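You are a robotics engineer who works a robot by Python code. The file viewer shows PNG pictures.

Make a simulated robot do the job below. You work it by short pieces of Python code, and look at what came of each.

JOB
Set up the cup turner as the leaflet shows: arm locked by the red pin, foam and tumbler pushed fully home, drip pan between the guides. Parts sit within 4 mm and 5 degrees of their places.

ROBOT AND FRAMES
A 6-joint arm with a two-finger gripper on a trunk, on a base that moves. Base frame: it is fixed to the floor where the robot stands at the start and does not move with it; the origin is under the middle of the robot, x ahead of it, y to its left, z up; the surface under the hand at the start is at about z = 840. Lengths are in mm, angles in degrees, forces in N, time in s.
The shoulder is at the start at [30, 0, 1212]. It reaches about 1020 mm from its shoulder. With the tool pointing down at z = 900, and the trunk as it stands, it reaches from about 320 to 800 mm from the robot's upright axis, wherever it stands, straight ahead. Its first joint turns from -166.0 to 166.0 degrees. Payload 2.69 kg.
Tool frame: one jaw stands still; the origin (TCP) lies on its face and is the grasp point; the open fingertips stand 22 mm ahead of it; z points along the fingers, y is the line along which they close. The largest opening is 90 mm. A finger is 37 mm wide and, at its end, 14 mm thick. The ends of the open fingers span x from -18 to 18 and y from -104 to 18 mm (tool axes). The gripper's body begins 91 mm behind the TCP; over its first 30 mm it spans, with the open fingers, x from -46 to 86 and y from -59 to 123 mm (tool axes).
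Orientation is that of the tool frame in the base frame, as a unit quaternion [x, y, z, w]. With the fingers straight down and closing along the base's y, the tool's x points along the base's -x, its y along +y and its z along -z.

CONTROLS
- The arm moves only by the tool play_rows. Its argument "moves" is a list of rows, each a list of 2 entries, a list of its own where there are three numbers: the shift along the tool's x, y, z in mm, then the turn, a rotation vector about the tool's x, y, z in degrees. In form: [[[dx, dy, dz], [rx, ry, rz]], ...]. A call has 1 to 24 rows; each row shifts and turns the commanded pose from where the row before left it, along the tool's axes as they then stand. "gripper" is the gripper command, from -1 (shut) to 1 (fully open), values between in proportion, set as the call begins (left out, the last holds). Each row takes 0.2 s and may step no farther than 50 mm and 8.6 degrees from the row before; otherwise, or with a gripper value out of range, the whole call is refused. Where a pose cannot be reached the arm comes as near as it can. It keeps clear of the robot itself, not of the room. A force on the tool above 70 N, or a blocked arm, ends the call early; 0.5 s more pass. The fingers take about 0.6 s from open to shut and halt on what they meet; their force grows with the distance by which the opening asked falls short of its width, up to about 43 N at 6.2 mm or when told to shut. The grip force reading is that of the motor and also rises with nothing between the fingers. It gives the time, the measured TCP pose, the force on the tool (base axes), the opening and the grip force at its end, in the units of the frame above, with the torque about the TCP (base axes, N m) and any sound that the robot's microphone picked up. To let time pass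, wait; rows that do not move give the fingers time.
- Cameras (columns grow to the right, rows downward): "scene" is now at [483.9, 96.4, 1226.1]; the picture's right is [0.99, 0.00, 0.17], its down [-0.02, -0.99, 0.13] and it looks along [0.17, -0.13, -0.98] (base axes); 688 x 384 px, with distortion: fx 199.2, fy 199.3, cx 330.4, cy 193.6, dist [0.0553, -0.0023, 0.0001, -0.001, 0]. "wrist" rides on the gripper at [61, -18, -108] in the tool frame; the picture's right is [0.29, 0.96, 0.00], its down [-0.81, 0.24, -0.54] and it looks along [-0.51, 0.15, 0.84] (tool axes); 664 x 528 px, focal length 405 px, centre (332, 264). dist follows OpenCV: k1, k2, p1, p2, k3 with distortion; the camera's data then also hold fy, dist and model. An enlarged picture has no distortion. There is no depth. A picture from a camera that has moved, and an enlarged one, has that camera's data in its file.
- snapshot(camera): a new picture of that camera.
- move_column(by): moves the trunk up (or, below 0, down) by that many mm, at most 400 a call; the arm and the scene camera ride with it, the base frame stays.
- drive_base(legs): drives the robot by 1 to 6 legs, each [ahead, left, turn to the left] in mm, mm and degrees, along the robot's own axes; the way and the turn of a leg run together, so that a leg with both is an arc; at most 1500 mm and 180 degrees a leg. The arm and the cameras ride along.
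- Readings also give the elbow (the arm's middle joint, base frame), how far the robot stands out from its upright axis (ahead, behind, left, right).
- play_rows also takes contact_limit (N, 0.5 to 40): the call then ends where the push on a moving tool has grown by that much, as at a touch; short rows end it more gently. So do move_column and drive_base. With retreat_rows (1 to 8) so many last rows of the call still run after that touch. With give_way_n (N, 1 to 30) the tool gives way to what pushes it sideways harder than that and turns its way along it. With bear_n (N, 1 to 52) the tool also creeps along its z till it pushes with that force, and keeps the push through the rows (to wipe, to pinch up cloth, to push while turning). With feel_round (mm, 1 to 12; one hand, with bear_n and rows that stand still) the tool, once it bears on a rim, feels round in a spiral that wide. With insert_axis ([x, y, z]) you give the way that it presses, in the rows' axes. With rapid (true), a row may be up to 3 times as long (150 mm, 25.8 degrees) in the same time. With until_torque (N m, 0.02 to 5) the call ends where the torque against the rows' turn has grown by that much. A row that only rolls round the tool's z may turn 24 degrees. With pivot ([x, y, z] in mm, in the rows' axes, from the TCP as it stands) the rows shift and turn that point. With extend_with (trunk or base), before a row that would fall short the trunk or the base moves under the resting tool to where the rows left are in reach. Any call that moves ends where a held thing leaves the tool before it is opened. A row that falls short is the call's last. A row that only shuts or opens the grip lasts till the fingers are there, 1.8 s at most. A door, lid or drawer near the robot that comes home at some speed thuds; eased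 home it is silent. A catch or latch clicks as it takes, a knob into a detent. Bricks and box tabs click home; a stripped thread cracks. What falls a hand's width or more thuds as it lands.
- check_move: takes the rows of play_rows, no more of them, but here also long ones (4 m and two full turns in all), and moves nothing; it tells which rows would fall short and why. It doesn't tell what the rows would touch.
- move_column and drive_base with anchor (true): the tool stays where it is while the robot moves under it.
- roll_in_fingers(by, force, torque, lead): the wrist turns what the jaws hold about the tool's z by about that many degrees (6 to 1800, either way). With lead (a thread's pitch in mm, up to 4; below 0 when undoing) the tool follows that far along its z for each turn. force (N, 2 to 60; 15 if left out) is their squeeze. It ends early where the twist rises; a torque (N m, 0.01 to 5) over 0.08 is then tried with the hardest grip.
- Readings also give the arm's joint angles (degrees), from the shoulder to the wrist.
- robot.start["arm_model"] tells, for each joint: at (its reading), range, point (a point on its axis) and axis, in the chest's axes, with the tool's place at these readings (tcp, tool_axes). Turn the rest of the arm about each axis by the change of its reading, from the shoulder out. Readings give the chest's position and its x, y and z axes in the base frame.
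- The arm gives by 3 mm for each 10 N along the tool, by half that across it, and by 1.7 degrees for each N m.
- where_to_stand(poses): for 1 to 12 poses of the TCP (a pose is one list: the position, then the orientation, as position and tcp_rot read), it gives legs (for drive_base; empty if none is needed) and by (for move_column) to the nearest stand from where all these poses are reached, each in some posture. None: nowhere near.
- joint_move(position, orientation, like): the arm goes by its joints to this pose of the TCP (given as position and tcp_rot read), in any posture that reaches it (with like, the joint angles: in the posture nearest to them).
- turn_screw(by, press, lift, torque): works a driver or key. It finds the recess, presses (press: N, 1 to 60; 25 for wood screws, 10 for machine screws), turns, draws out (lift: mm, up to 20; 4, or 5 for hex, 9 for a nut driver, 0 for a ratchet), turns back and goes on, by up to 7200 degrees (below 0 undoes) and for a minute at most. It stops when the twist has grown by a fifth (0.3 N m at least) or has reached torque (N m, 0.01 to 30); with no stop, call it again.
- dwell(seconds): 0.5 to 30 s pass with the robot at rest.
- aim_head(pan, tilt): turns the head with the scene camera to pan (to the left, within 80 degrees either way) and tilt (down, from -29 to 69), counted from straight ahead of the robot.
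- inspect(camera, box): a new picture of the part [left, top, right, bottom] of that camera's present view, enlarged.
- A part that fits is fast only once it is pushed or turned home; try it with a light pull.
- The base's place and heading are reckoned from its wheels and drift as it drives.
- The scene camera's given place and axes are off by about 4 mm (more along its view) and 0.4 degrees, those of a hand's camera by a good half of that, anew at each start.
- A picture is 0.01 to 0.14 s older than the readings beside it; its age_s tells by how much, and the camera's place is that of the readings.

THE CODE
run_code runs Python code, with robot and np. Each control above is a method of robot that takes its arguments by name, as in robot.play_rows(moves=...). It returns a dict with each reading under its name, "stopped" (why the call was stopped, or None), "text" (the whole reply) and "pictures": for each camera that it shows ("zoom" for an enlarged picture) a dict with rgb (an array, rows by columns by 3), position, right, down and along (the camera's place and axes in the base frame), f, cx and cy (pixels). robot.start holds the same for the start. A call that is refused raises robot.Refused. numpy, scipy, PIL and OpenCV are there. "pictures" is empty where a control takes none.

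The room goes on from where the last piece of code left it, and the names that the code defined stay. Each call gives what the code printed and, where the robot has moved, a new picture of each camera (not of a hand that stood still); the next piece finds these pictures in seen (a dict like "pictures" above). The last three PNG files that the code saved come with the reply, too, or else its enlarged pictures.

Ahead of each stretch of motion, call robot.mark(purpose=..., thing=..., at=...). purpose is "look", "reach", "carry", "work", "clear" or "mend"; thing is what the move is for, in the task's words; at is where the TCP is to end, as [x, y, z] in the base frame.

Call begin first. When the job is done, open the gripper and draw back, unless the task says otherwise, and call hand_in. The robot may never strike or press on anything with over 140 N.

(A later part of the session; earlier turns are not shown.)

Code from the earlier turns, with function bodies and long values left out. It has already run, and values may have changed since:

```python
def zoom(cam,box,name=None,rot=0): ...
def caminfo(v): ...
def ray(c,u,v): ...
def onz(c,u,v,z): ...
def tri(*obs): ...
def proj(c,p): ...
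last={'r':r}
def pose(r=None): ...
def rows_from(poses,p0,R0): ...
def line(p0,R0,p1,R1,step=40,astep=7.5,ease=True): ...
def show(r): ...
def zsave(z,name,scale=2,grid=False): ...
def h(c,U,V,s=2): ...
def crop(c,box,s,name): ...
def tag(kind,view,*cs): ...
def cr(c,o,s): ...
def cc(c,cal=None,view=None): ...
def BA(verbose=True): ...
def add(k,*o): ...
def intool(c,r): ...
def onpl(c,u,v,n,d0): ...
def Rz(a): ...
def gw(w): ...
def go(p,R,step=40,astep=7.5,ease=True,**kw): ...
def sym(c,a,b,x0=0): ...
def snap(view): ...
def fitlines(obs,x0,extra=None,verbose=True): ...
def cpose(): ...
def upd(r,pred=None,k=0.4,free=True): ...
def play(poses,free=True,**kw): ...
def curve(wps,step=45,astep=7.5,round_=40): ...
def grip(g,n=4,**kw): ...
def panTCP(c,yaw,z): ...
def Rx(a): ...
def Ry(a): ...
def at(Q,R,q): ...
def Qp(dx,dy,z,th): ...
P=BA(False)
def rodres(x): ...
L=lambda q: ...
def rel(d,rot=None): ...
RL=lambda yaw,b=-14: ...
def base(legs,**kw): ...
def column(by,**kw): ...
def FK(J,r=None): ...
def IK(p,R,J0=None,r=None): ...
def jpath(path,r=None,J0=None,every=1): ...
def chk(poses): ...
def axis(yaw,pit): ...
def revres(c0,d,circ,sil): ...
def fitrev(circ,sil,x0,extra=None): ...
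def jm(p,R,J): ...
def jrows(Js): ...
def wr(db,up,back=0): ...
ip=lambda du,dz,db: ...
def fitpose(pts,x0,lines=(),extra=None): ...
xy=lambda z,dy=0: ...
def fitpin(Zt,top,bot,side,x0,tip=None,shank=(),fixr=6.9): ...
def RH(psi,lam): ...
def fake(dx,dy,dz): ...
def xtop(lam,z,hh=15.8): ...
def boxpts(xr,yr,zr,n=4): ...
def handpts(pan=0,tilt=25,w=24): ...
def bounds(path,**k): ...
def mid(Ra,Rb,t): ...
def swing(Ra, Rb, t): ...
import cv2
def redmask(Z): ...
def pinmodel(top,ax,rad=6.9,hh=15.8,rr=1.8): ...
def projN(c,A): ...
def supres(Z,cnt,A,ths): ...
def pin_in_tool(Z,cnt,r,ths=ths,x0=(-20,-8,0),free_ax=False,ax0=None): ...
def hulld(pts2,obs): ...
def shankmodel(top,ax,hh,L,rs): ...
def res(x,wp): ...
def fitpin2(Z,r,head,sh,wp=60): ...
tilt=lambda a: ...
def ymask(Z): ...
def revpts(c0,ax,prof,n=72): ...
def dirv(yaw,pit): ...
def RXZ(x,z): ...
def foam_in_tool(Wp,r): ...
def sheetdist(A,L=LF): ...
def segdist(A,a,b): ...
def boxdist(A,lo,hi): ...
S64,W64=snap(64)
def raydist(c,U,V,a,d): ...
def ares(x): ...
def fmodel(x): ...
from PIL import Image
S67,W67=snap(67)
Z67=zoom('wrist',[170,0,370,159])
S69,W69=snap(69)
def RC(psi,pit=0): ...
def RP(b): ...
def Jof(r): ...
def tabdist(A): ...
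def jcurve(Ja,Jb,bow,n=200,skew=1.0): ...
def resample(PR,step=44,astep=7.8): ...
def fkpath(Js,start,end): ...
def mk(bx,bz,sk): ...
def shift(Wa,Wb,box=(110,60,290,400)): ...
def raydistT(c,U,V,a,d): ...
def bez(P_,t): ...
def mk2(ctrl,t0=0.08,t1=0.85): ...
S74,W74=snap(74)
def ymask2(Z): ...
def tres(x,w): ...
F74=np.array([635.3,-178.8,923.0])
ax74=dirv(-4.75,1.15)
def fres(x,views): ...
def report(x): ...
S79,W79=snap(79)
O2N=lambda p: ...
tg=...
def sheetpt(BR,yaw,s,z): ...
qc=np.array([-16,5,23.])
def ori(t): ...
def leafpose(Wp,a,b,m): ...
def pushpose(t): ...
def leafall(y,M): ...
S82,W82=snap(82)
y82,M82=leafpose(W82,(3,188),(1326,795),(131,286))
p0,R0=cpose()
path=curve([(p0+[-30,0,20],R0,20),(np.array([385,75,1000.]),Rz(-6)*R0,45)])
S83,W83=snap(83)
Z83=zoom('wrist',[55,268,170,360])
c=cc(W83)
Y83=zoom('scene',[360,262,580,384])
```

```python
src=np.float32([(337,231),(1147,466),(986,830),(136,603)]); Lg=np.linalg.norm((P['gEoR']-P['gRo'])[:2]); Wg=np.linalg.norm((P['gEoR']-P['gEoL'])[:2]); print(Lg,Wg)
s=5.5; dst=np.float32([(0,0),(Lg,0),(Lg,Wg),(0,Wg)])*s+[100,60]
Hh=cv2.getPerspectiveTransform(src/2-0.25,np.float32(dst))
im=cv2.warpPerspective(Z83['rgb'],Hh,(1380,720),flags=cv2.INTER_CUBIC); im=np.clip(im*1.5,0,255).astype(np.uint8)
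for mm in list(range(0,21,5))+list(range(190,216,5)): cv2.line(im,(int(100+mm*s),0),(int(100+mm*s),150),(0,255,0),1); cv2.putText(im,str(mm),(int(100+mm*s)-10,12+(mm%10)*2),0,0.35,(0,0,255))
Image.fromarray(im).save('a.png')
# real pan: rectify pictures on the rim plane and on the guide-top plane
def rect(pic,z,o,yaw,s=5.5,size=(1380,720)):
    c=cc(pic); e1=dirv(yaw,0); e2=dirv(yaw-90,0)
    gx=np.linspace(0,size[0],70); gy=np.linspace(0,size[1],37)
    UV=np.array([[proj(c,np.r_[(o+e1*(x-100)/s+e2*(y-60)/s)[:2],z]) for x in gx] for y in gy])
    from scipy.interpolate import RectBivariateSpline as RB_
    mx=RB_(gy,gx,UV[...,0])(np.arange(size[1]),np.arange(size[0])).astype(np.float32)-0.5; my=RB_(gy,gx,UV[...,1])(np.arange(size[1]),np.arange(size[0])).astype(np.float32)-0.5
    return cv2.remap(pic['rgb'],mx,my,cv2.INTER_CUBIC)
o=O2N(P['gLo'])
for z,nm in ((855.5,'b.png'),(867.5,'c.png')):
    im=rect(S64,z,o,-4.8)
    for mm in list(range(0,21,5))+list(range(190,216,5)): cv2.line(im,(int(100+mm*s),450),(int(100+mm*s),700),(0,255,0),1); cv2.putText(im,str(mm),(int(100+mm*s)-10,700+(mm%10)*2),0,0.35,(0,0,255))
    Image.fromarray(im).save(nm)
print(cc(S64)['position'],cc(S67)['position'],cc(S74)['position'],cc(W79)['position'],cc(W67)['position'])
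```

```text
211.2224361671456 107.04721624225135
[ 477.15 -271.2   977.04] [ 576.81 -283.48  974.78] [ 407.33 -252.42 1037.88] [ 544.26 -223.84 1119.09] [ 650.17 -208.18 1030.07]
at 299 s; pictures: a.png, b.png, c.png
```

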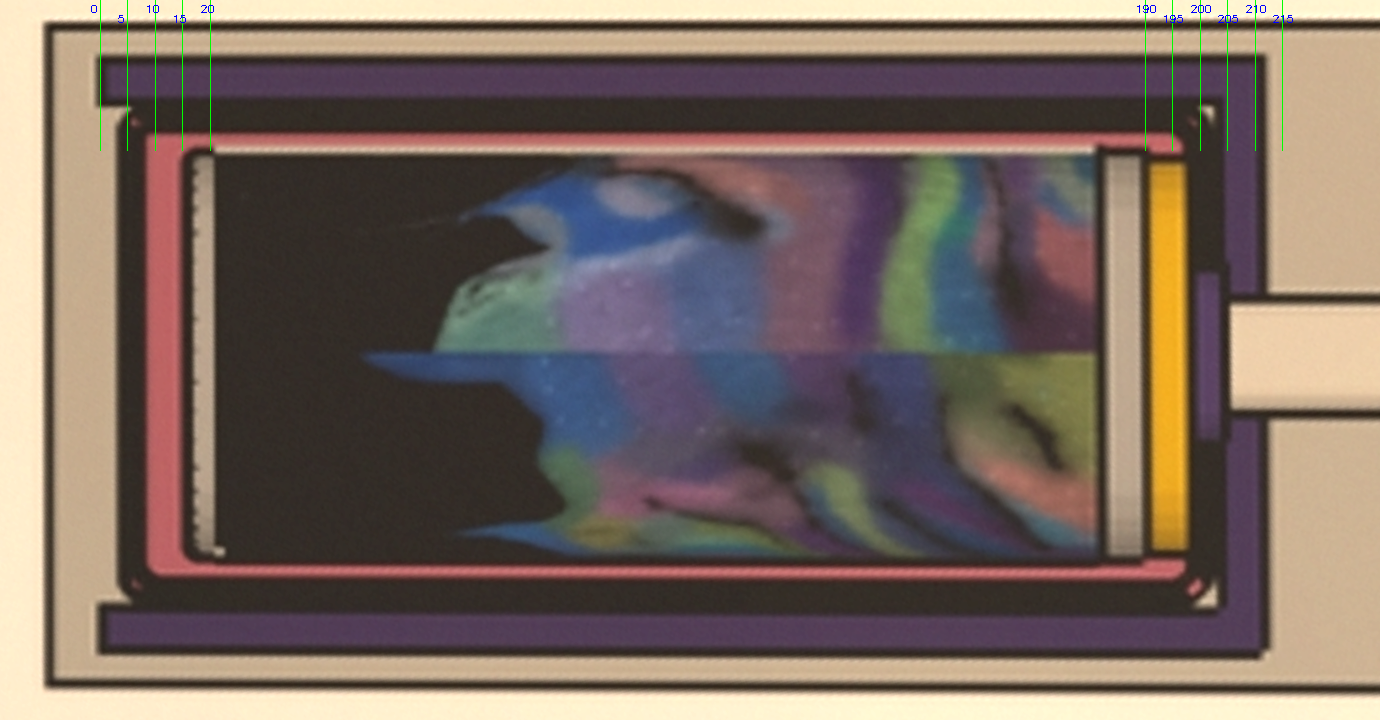

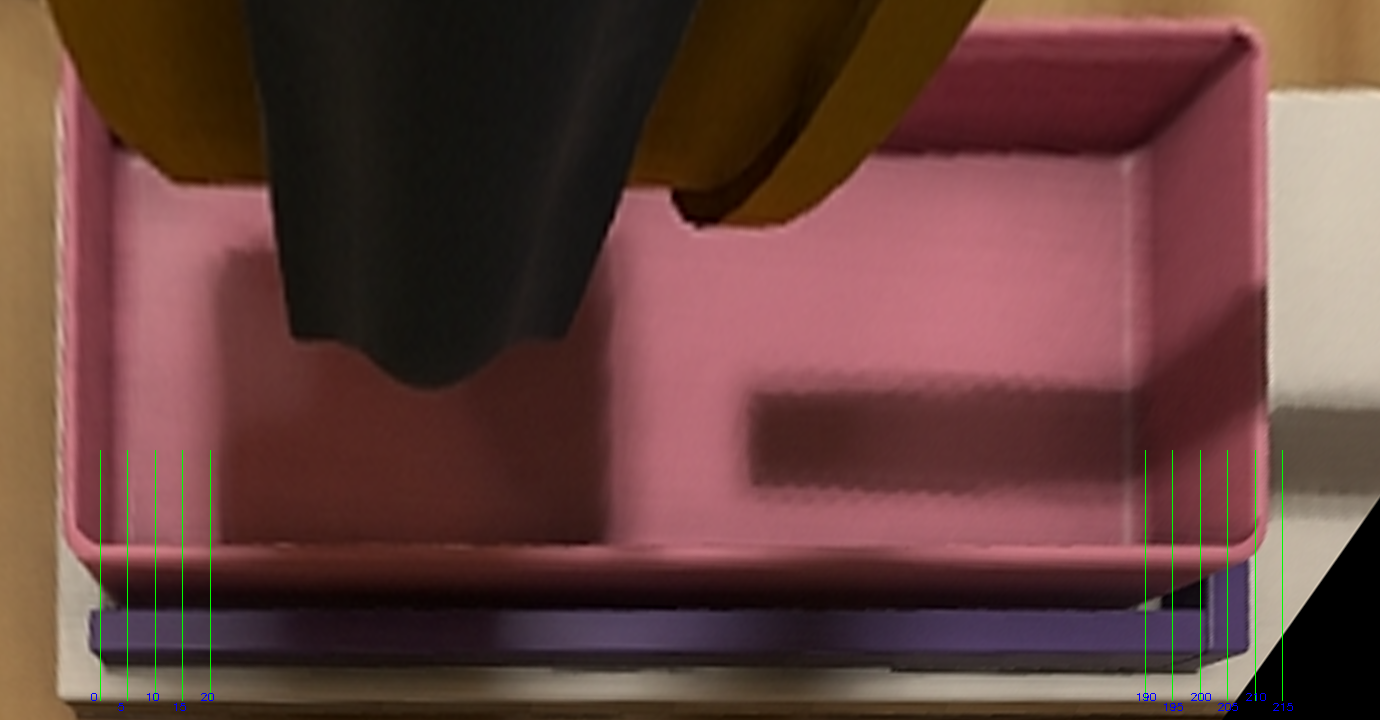

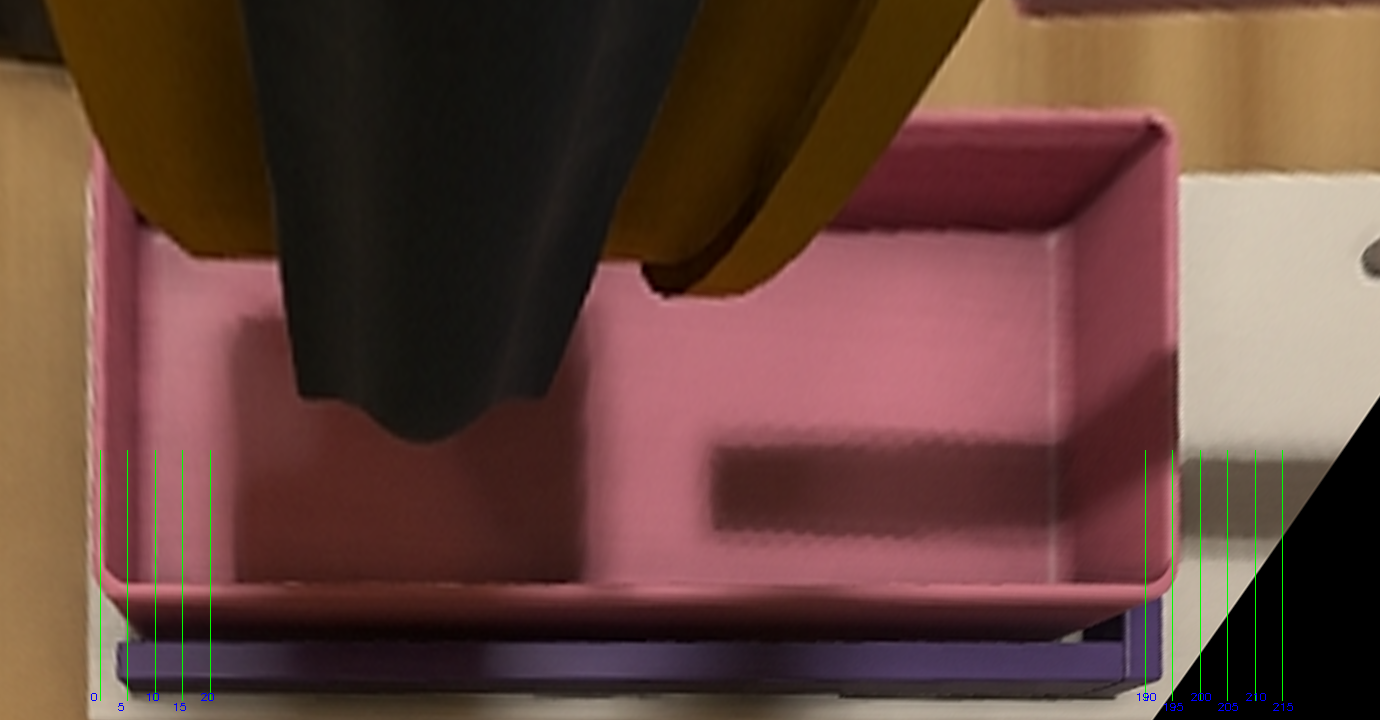

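```python
robot.mark(purpose='work',thing='drip pan',at=[418,-166,881])
ex2=dirv(-4.8,0); ey2=dirv(85.2,0)
G0=(O2N(P['gLo'])+O2N(P['gRo']))/2; print(G0)
Rq=RXZ(-dirv(-4.8,10),[0,0,-1]); print(Rq.apply([0,0,1]))
Qp=np.r_[(G0-ex2*14)[:2],861.]
pq,_=at(Qp,Rq,qc); print(pq)
p0,R0=cpose()
PR=[(bez([p0,[360,-60,990],pq+[-45,10,50],pq],t),mid(R0,Rq,t)) for t in np.linspace(0,1,101)]
path=resample(PR,step=36)
H=handpts(pan=0,tilt=25,w=90); H['head']=boxpts((-45,45),(47,118),(-190,-65),7); H['body']=boxpts((-47,47),(-65,50),(-290,-91),6); HP=np.vstack(list(H.values()))
def tumbdist(A):
    s=(A-F74)@-ax74; rr=np.linalg.norm((A-F74)+np.outer(s,ax74),axis=1); return np.hypot(np.maximum(0,s-182),np.maximum(0,rr-36.5)).min()
As=[p+R.apply(HP) for p,R in path]
print('leaf',[round(sheetdist(A,dict(BR=np.array([481,-73,843.]),TR=np.array([629,-96,1102.]),TL=np.array([695,317,1102.])))) for A in As],'tumb',[round(tumbdist(A)) for A in As],'tab',[round(tabdist(A)) for A in As])
jpath(path,every=3)
assert min(tumbdist(A) for A in As)>20
if chk(path): r=play(path)
S84,W84=snap(84); r84=last['r']; zsave(W84,'b.png'); zsave(S84,'a.png'); print(cc(S84)['position'],cc(W84)['position'])
```

```text
[ 437.94 -161.81  855.84]
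[ 0.17 -0.01 -0.98]
[ 403.89 -163.97  880.87]
leaf [145, 144, 145, 141, 133, 124, 117, 111, 100, 86] tumb [112, 93, 80, 74, 73, 70, 65, 55, 38, 24] tab [135, 131, 125, 117, 106, 92, 74, 53, 29, 17]
0 [381.  59. 996.] [-14.  45.   0. 105.  -0.  29.  16.] 0.0
3 [369. -34. 978.] [ -4.  44.   0. 111.  -1.  21.   7.] 0.0
6 [ 372. -121.  937.] [  6.  49.   0. 111.   2.  13.  -5.] 0.0
9 [ 404. -164.  881.] [ 10.  58.   0. 103.   9.   8. -16.] 0.0
every row is in reach
stop None | t 301.6 pos [402.6, -163.9, 881.7] q [0.043, 0.995, -0.003, 0.087] F [0.5, 0.5, 0.1] M [0.03, 0.0, -0.01] w 88.1 gf 0.2 
   J [10.0, 57.6, 0.0, 104.5, 9.9, 7.9, -16.7] trunk [-348.0, 192.0] base [-177.6, -52.7, -2.2]
   >> joints allow a turn about the tool's z of: [190.0, -160.0]
[397.82 -95.23 943.2 ] [ 323.07 -177.38  975.92]
at 302 s; pictures: scene, wrist, b.png, a.png
```

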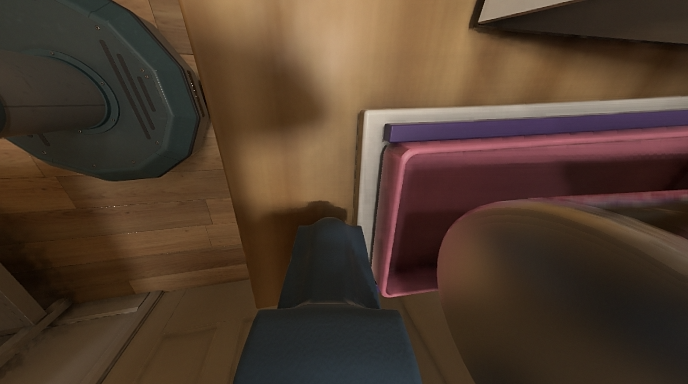

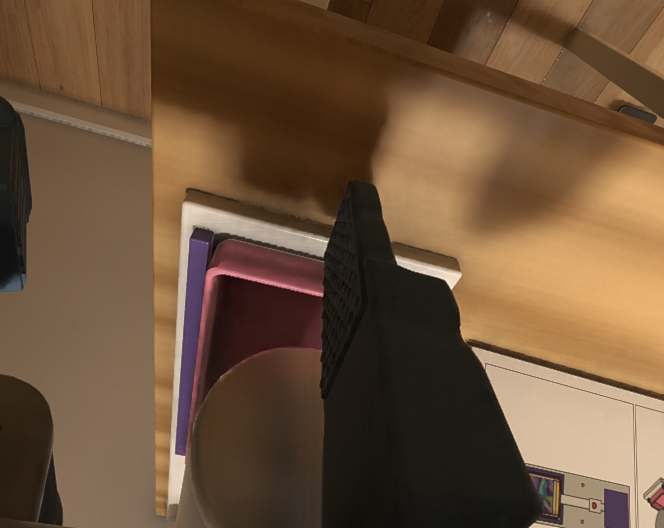

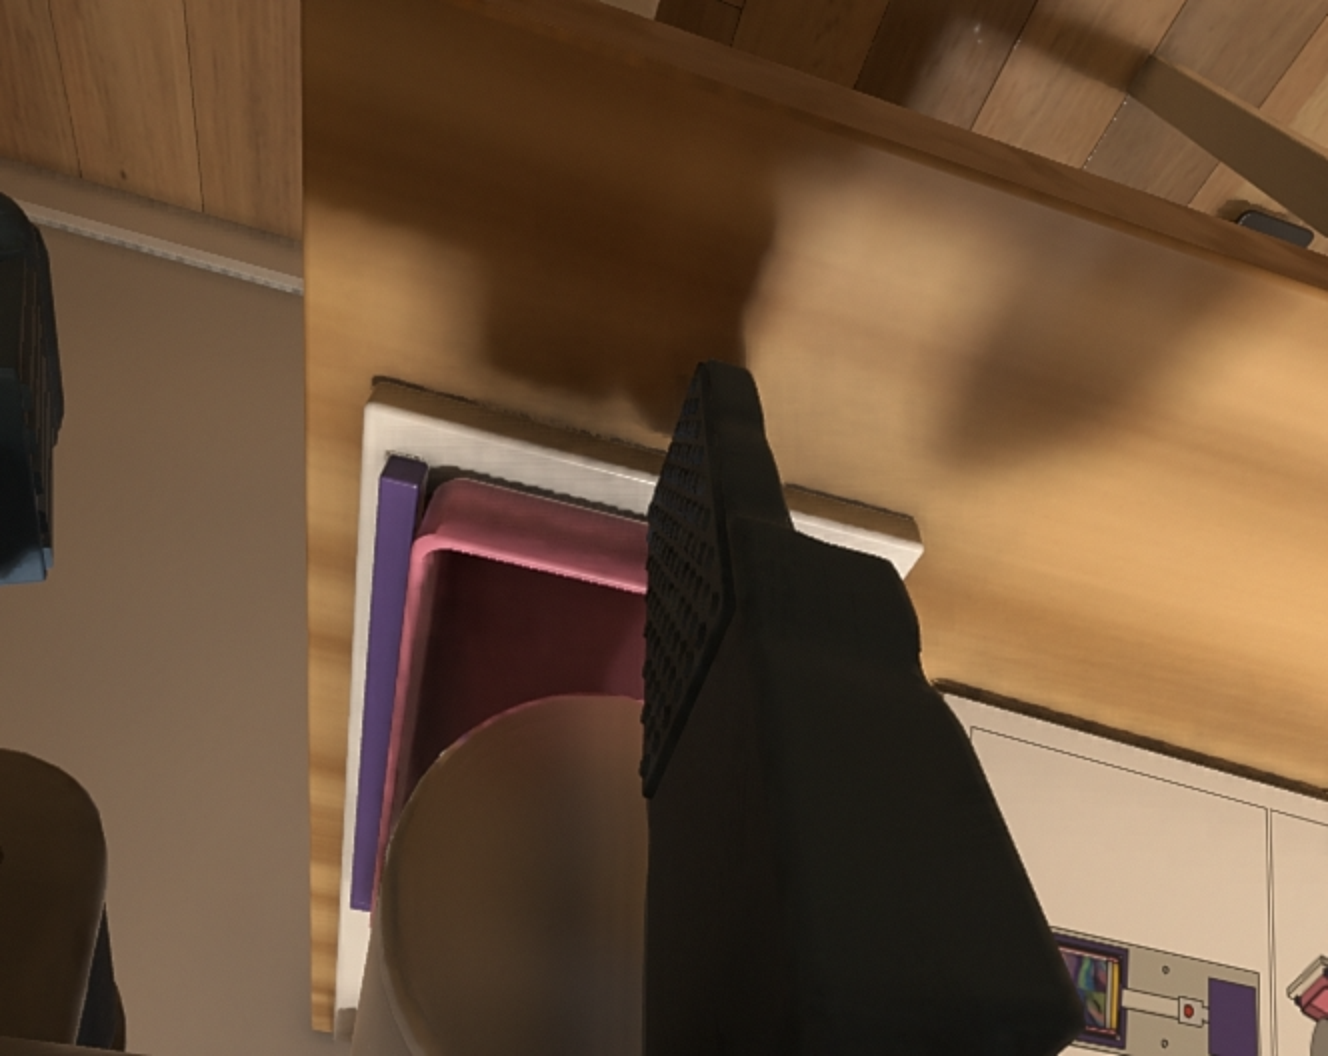

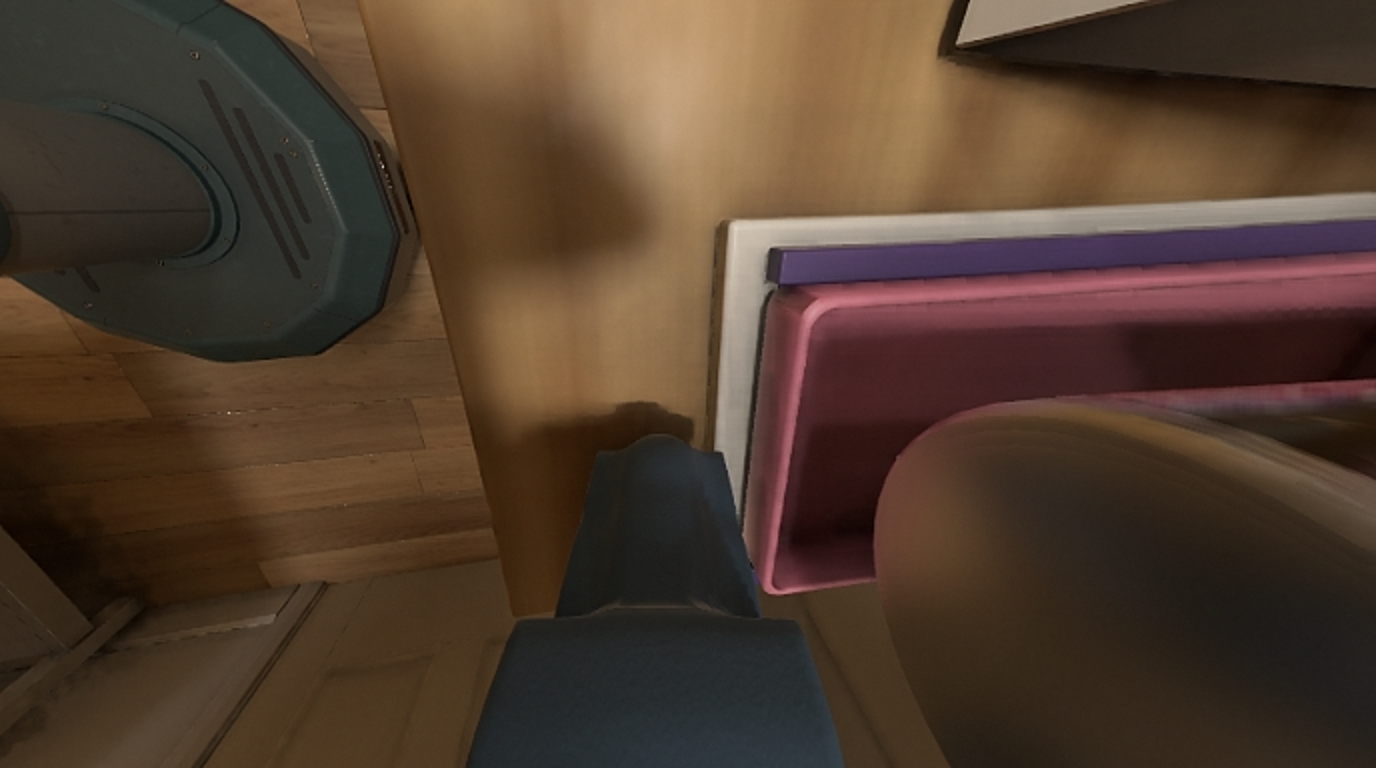

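```python
Y84=zoom('scene',[345,100,459,164]); tag('s',84,Y84); zsave(Y84,'a.png')
Z84=zoom('wrist',[175,190,335,317]); tag('w',84,Z84); zsave(Z84,'b.png')
```

```text
6.02 times; it has an f, cx and cy of its own (382, 688, 3)
4.15 times; it has an f, cx and cy of its own (528, 664, 3)
at 302 s; pictures: a.png, b.png
```

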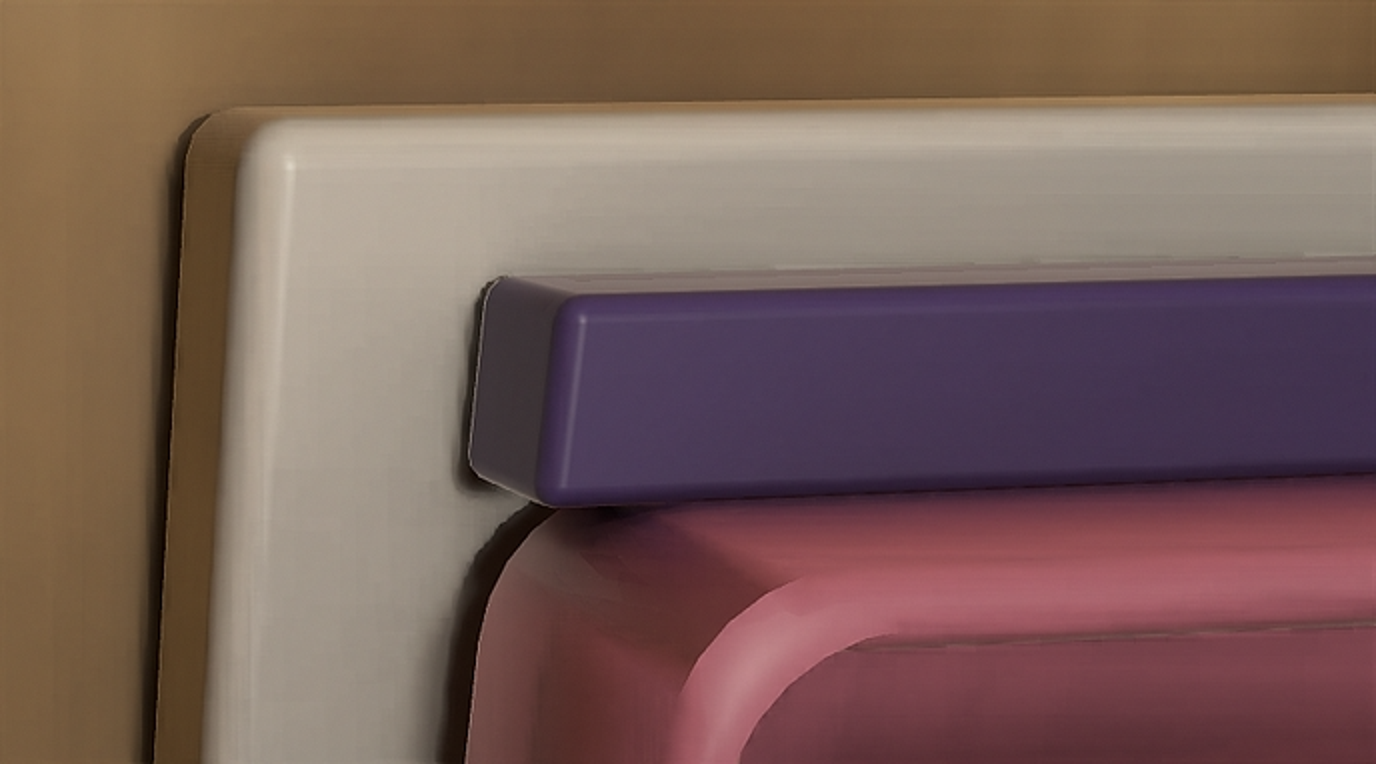

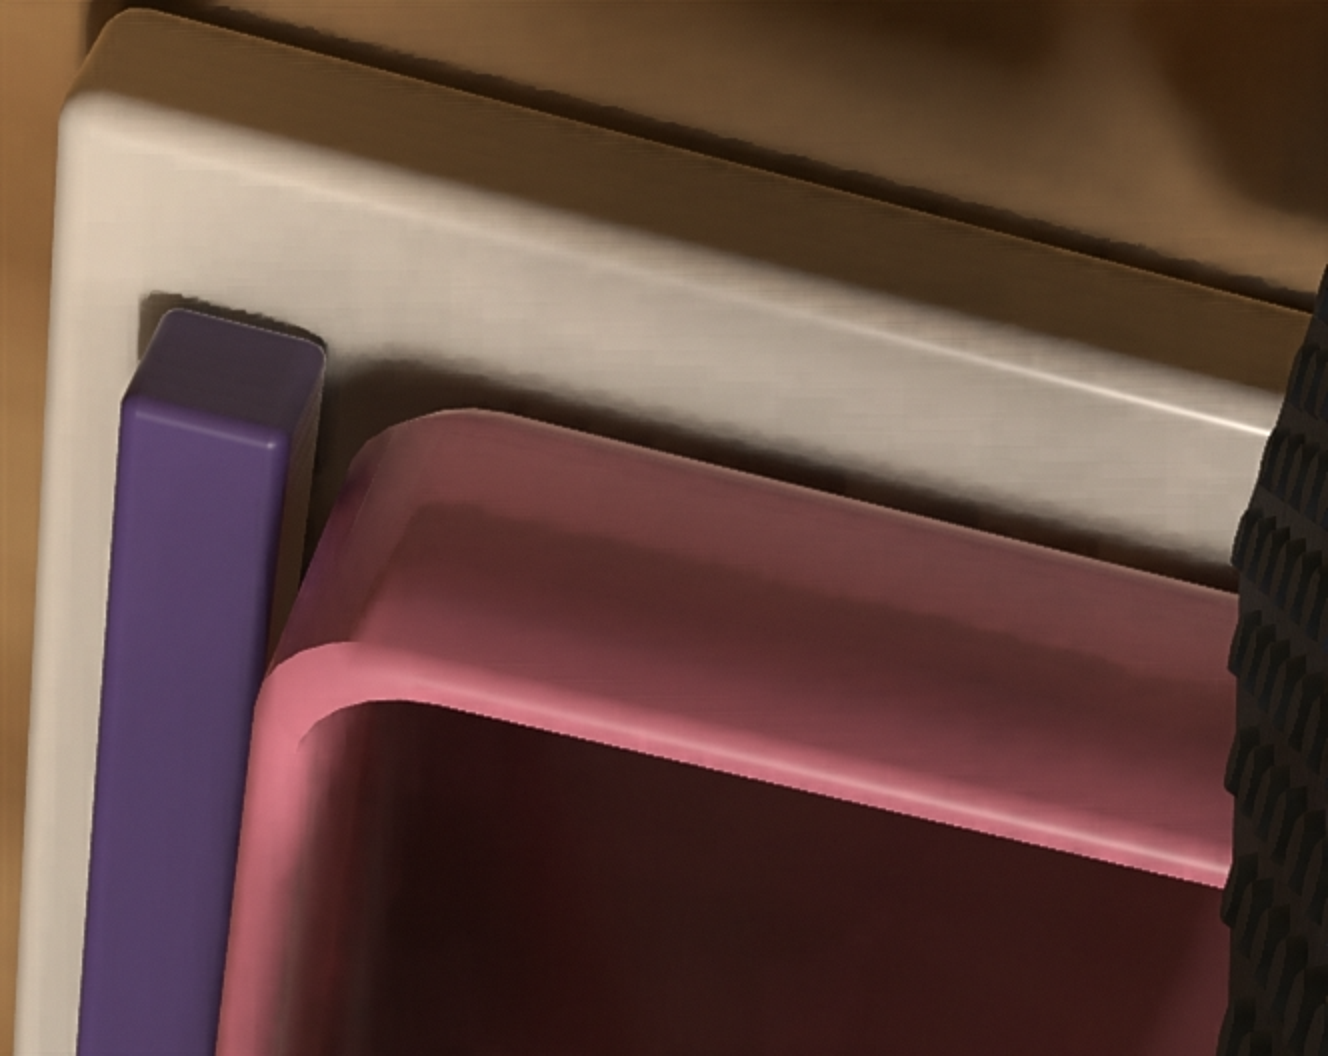

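```python
def sv(c,U,V,z): d_=onz(cc(c),U/2,V/2,z)-G0; return np.array([d_@ex2,d_@ey2]).round(2)
print('scene guide bot',sv(Y84,476,375,848.5),'top',sv(Y84,550,400,855),'pan bot',sv(Y84,470,720,849.5),'rim out',sv(Y84,676,750,867.3),'rim in',sv(Y84,739,760,867.5))
print('scene guide in',sv(Y84,1200,478,855.3),'rim out',sv(Y84,1200,560,867.3),'rim in',sv(Y84,1200,635,867.5))
print('wrist guide bot',sv(Z84,250,324,848.3),'top',sv(Z84,208,413,855.3),'pan bot',sv(Z84,850,497,848.8),'rim out',sv(Z84,850,752,867.3),'rim in',sv(Z84,850,800,867.5))
print('wrist guide in',sv(Z84,277,550,855.3),'rim out',sv(Z84,236,880,867.3))
print('pan edge dir',sv(Z84,500,412,848.8),sv(Z84,1230,592,848.8))
pm,Rm=pose(r84)
for q in (qc,[-17,5,16]): d_=pm+Rm.apply(q)-G0; print('finger',d_@ex2,d_@ey2,(pm+Rm.apply(q))[2])
# far end from the hand camera when it was above it
print('far: stop inner',sv(Z67,1150,410,855.3),'rim out',sv(Z67,1200,525,867.3))
```

```text
scene guide bot [-3.09 48.47] top [-2.91 48.46] pan bot [-2.19 34.39] rim out [-2.57 38.31] rim in [-0.21 37.87]
scene guide in [25.4  44.56] rim out [16.47 44.19] rim in [17.02 41.53]
wrist guide bot [ -1.98 -51.66] top [ -2.09 -51.7 ] pan bot [ -0.91 -21.77] rim out [ -2.18 -19.29] rim in [  0.69 -18.69]
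wrist guide in [  5.59 -47.86] rim out [ 15.98 -45.75]
pan edge dir [ -0.79 -39.27] [-0.87 -2.08]
finger -15.280245566785117 -0.05962753278950754 861.8320723756619
finger -15.509817332616032 -0.06975211306521381 868.8994052740902
far: stop inner [203.01 -16.27] rim out [199.28 -21.5 ]
at 302 s; pictures: none, as the robot has not moved
```

```python
p0,R0=cpose()
r=play([(p0+ex2*k,R0) for k in (6,10.5,13.5,15.3)],free=False,contact_limit=5)
S85,W85=snap(85); r85=last['r']
g=G0+ex2*-2.5+ey2*48.5; g[2]=852; u,v=proj(cc(S85),g)
Y85=zoom('scene',[int(u-43),int(v-32),int(u+71),int(v+32)]); tag('s',85,Y85); zsave(Y85,'a.png')
g=G0+ex2*-2-ey2*51.7; g[2]=852; u,v=proj(cc(W85),g)
Z85=zoom('wrist',[int(u-27),int(v-45),int(u+133),int(v+82)]); tag('w',85,Z85); zsave(Z85,'b.png')
```

```text
stop None | t 302.8 pos [419.5, -163.8, 881.8] q [0.043, 0.995, -0.003, 0.087] F [0.4, -1.2, -0.2] M [-0.01, -0.02, 0.0] w 88.1 gf 0.0 
   J [9.7, 58.5, 0.0, 101.5, 7.6, 9.9, -14.1] trunk [-348.0, 192.0] base [-177.6, -52.7, -2.2]
   >> joints allow a turn about the tool's z of: [180.0, -160.0]
6.04 times; it has an f, cx and cy of its own (382, 688, 3)
4.15 times; it has an f, cx and cy of its own (528, 664, 3)
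at 303 s; pictures: scene, wrist, a.png, b.png
```

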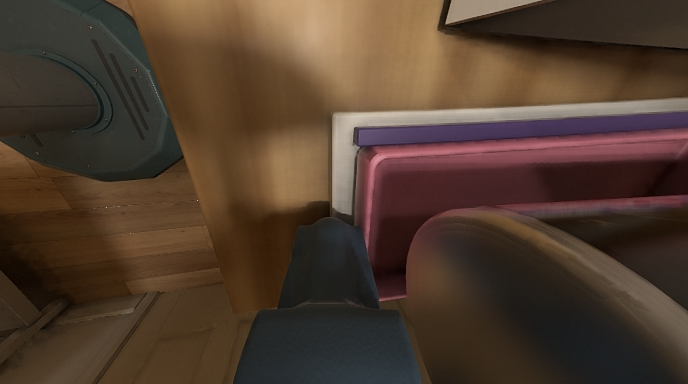

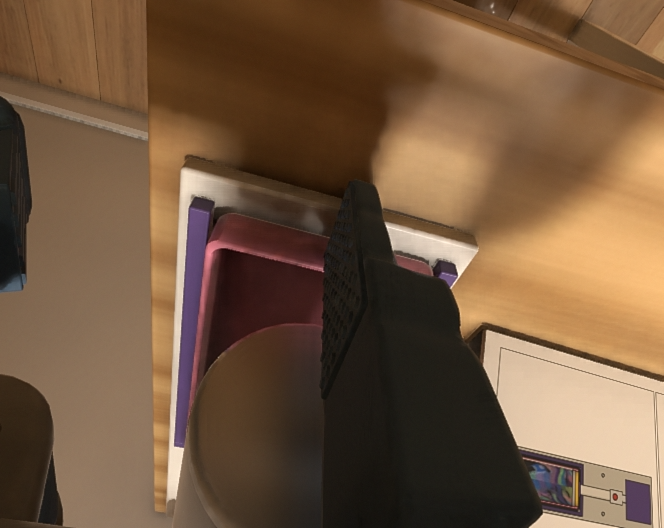

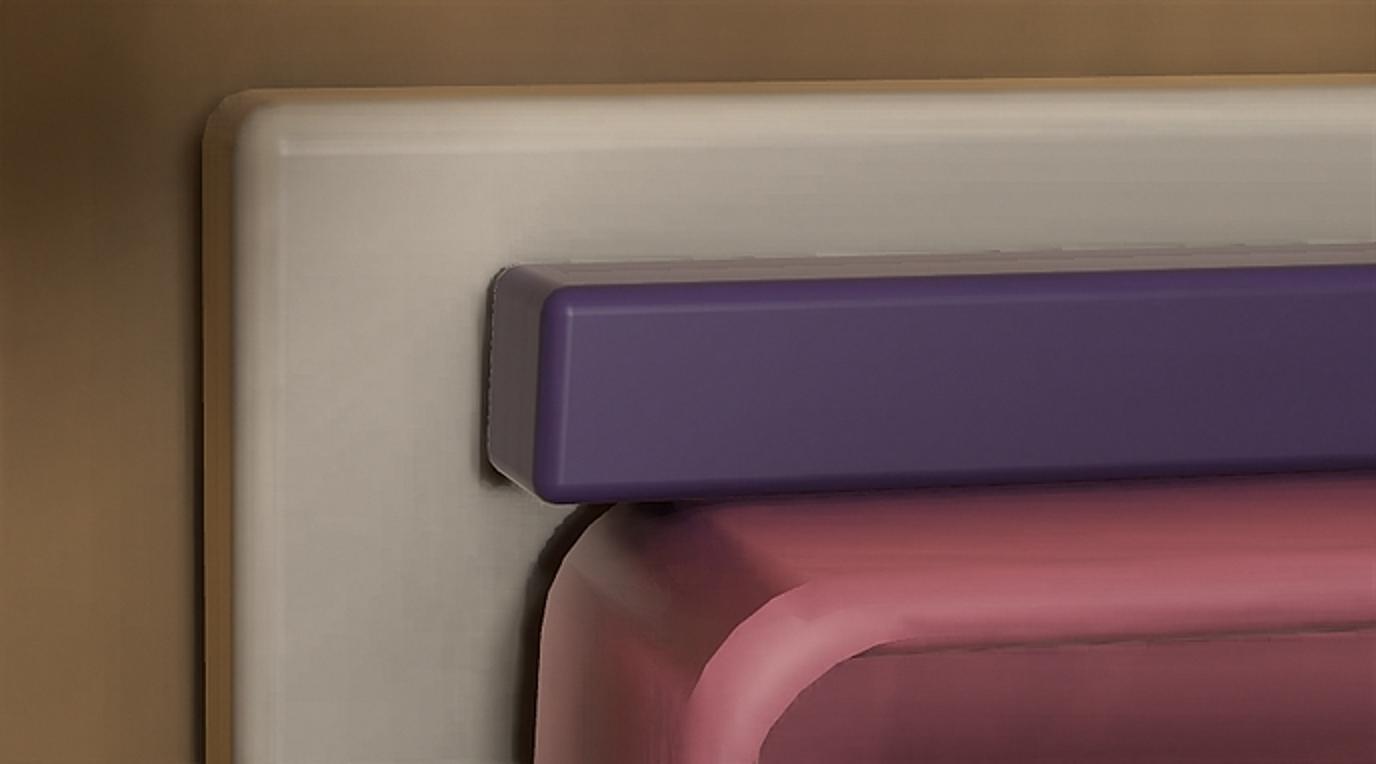

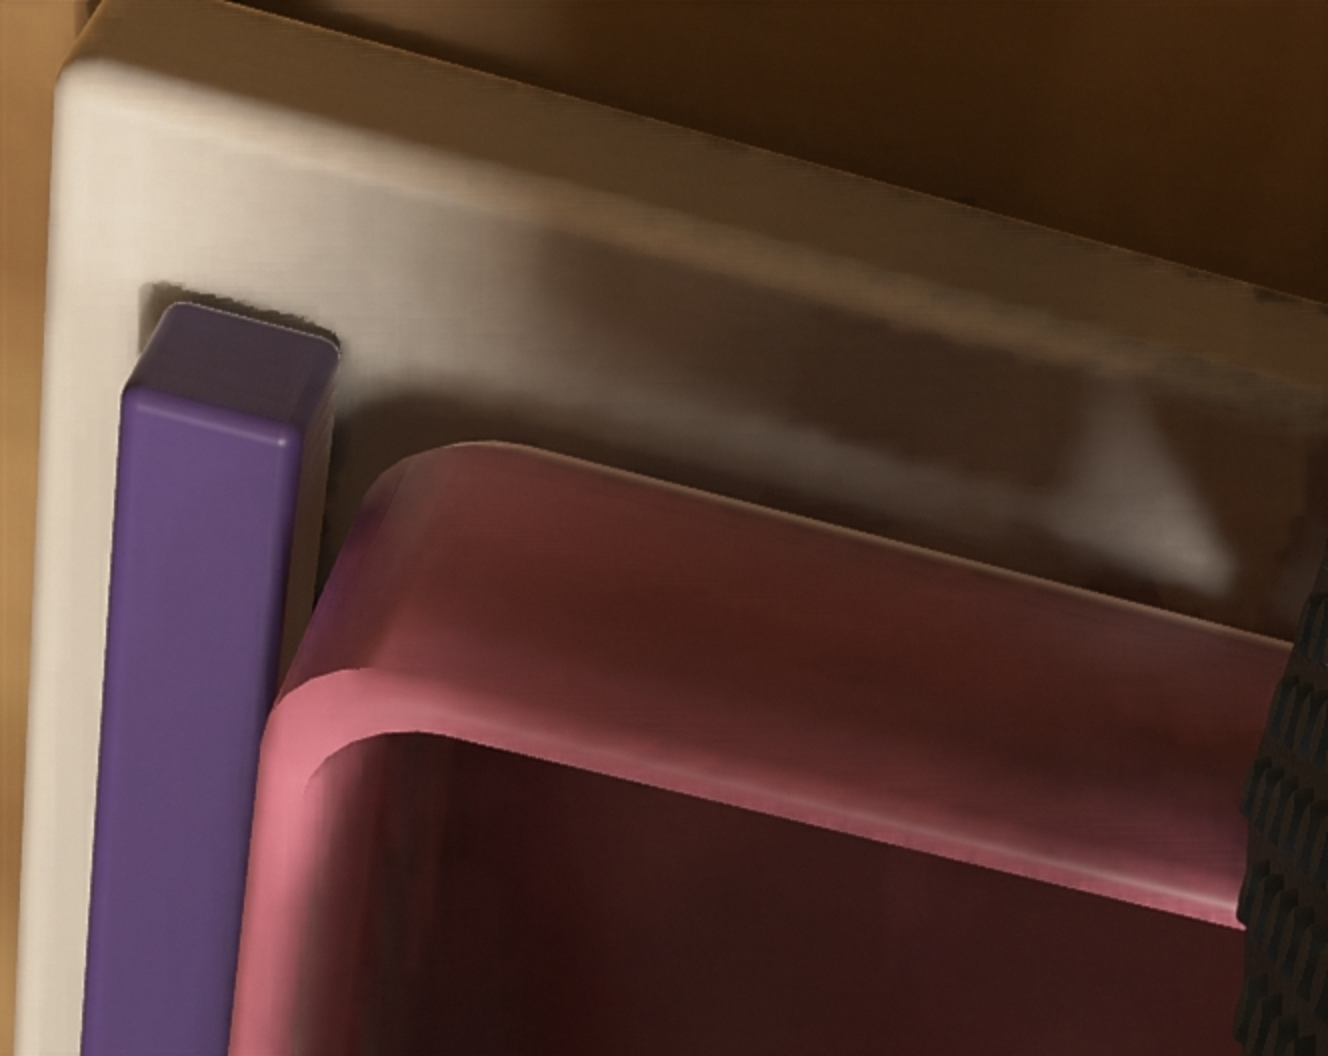

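```python
print('scene guide bot',sv(Y85,491,370,848.5),'top',sv(Y85,540,395,855),'pan bot',sv(Y85,536,720,849.5),'rim out',sv(Y85,684,750,867.3),'rim in',sv(Y85,757,762,867.5))
print('wrist guide bot',sv(Z85,258,319,848.3),'top',sv(Z85,215,405,855.3),'pan bot',sv(Z85,850,527,848.8),'rim out',sv(Z85,850,778,867.3),'rim in',sv(Z85,850,831,867.5))
```

```text
scene guide bot [-2.8  48.39] top [-2.78 48.5 ] pan bot [-0.53 34.37] rim out [-0.88 38.66] rim in [ 1.7  38.14]
wrist guide bot [ -2.78 -51.66] top [ -2.99 -51.6 ] pan bot [ -0.13 -23.99] rim out [ -1.55 -21.48] rim in [  1.24 -20.91]
at 303 s; pictures: none, as the robot has not moved
```

```python
p0,R0=cpose()
r=play([(p0+ex2*1.7,R0)],free=False,contact_limit=5)
S86,W86=snap(86); r86=last['r']
g=G0+ex2*-2.5+ey2*48.5; g[2]=852; u,v=proj(cc(S86),g)
Y86=zoom('scene',[int(u-43),int(v-32),int(u+71),int(v+32)]); tag('s',86,Y86); zsave(Y86,'a.png')
g=G0+ex2*-2-ey2*51.7; g[2]=852; u,v=proj(cc(W86),g)
Z86=zoom('wrist',[int(u-27),int(v-45),int(u+133),int(v+82)]); tag('w',86,Z86); zsave(Z86,'b.png')
```

```text
stop None | t 303.4 pos [421.4, -164.6, 881.7] q [0.043, 0.995, -0.003, 0.087] F [-0.6, 1.0, -0.6] M [0.01, 0.05, -0.02] w 88.1 gf 0.2 
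   J [9.7, 58.6, 0.0, 101.0, 7.4, 10.3, -13.9] trunk [-348.0, 192.0] base [-177.6, -52.7, -2.2]
   >> joints allow a turn about the tool's z of: [180.0, -160.0]
6.04 times; it has an f, cx and cy of its own (382, 688, 3)
4.15 times; it has an f, cx and cy of its own (528, 664, 3)
at 303 s; pictures: scene, wrist, a.png, b.png
```

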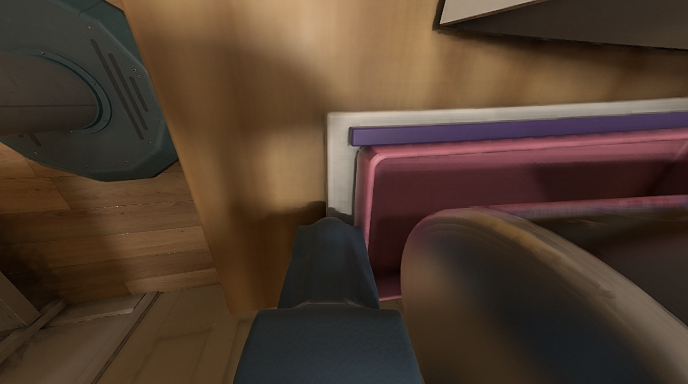

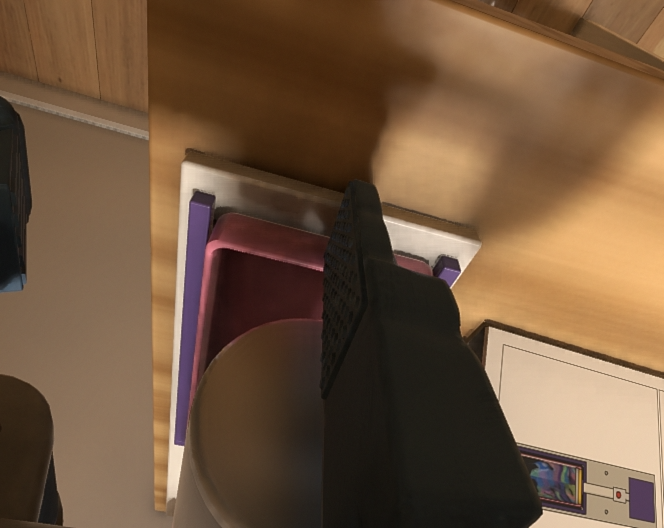

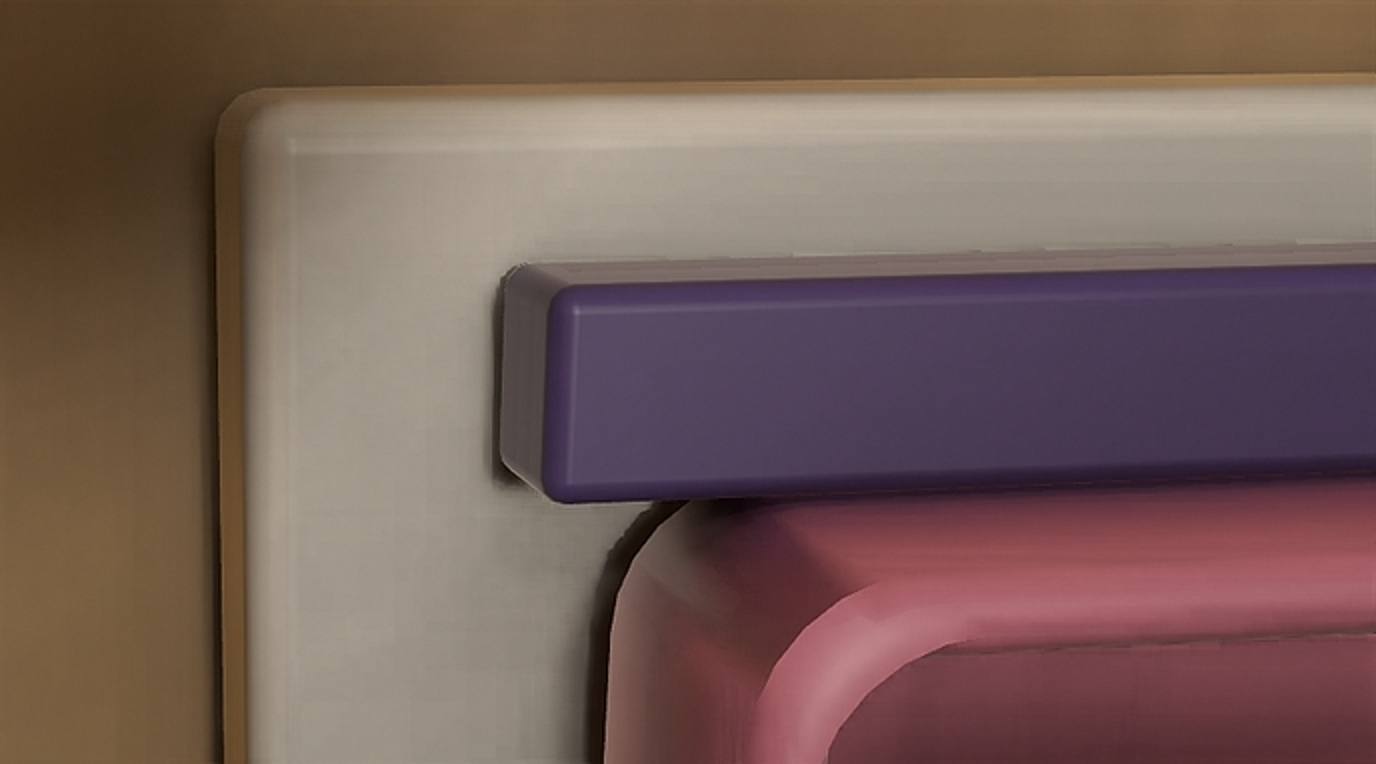

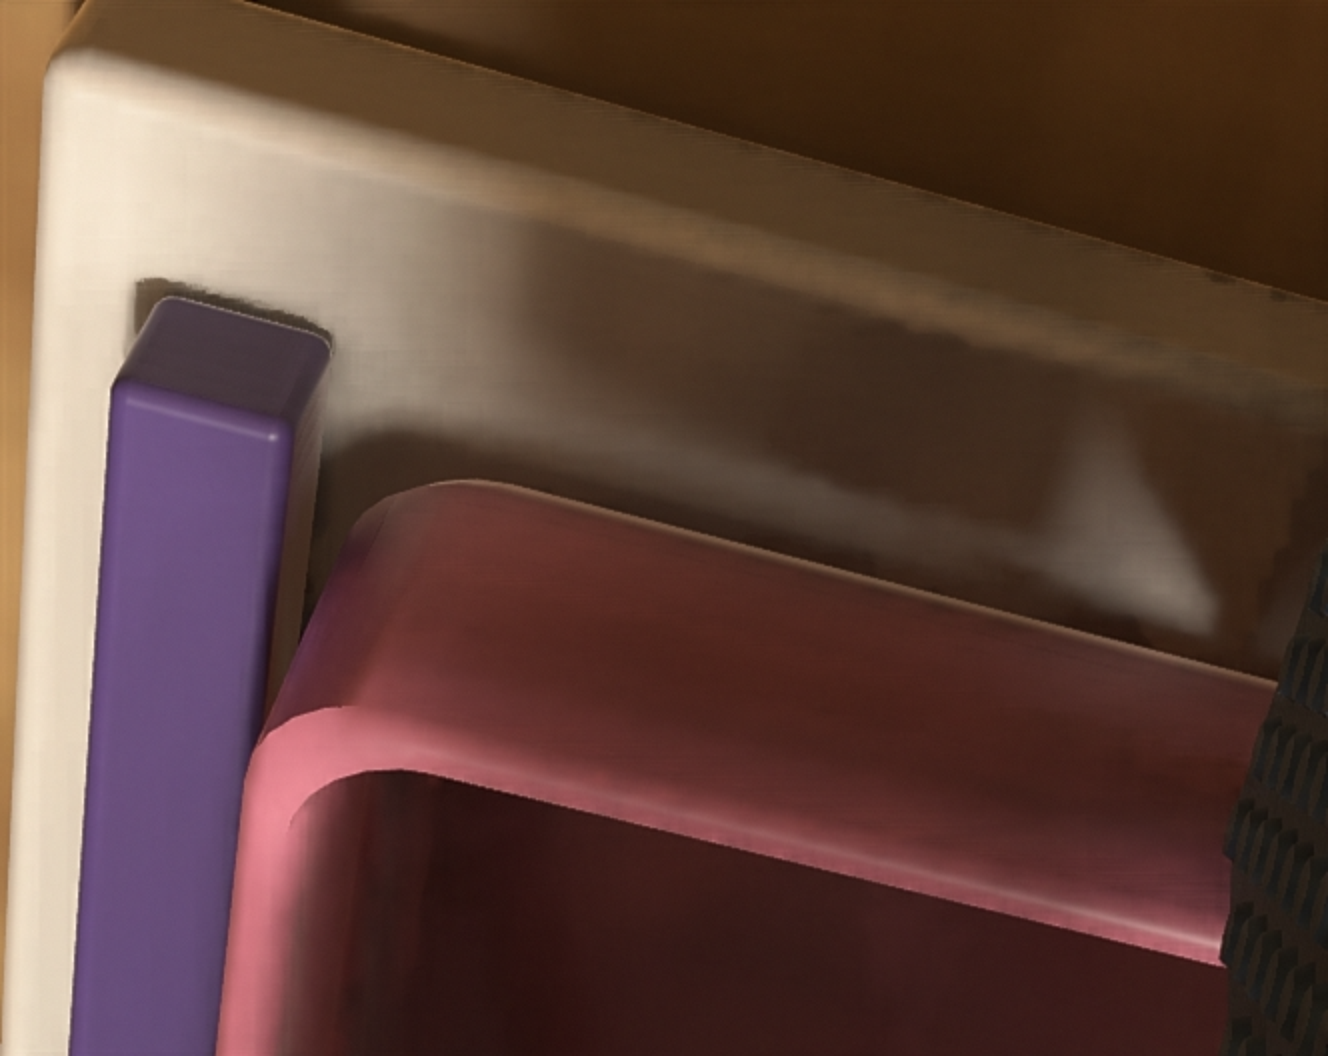

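```python
print('scene guide',sv(Y86,548,395,855),'rim out',sv(Y86,753,750,867.3),'| wrist guide',sv(Z86,205,400,855.3),'rim out',sv(Z86,850,822,867.3))
robot.mark(purpose='clear',thing='drip pan',at=[385,-190,1100])
p0,R0=cpose()
PR=[(bez([p0,p0+[-40,3,15],[380,-175,1000],[385,-190,1100]],t),R0) for t in np.linspace(0,1,61)]
path=resample(PR,step=40); print([round(tumbdist(p+R.apply(HP))) for p,R in path])
if chk(path): r=play(path,gripper=1)
S87,W87=snap(87); r87=last['r']; zsave(W87,'b.png'); zsave(S87,'a.png')
u,v=proj(cc(S87),np.array([690,-183,930.])); print(u,v)
Y87=zoom('scene',[int(u-57),int(v-32),int(u+57),int(v+32)]); tag('s',87,Y87); zsave(Y87,'c.png')
```

```text
scene guide [-2.68 48.44] rim out [ 1.58 38.47] | wrist guide [ -3.02 -51.98] rim out [  1.1  -20.97]
[29, 41, 46, 56, 82, 116, 133]
every row is in reach
stop None | t 305.2 pos [386.2, -187.8, 1100.1] q [0.043, 0.995, -0.002, 0.088] F [-0.7, 1.1, -0.6] M [0.02, 0.03, -0.04] w 88.1 gf 0.0 
   J [13.1, 31.1, 0.0, 110.8, 4.1, 28.2, -13.5] trunk [-348.0, 192.0] base [-177.6, -52.7, -2.2]
   >> joints allow a turn about the tool's z of: [180.0, -160.0]
540.9201224610988 125.96816436965827
6.10 times; it has an f, cx and cy of its own (382, 688, 3)
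at 305 s; pictures: scene, wrist, b.png, a.png, c.png
```

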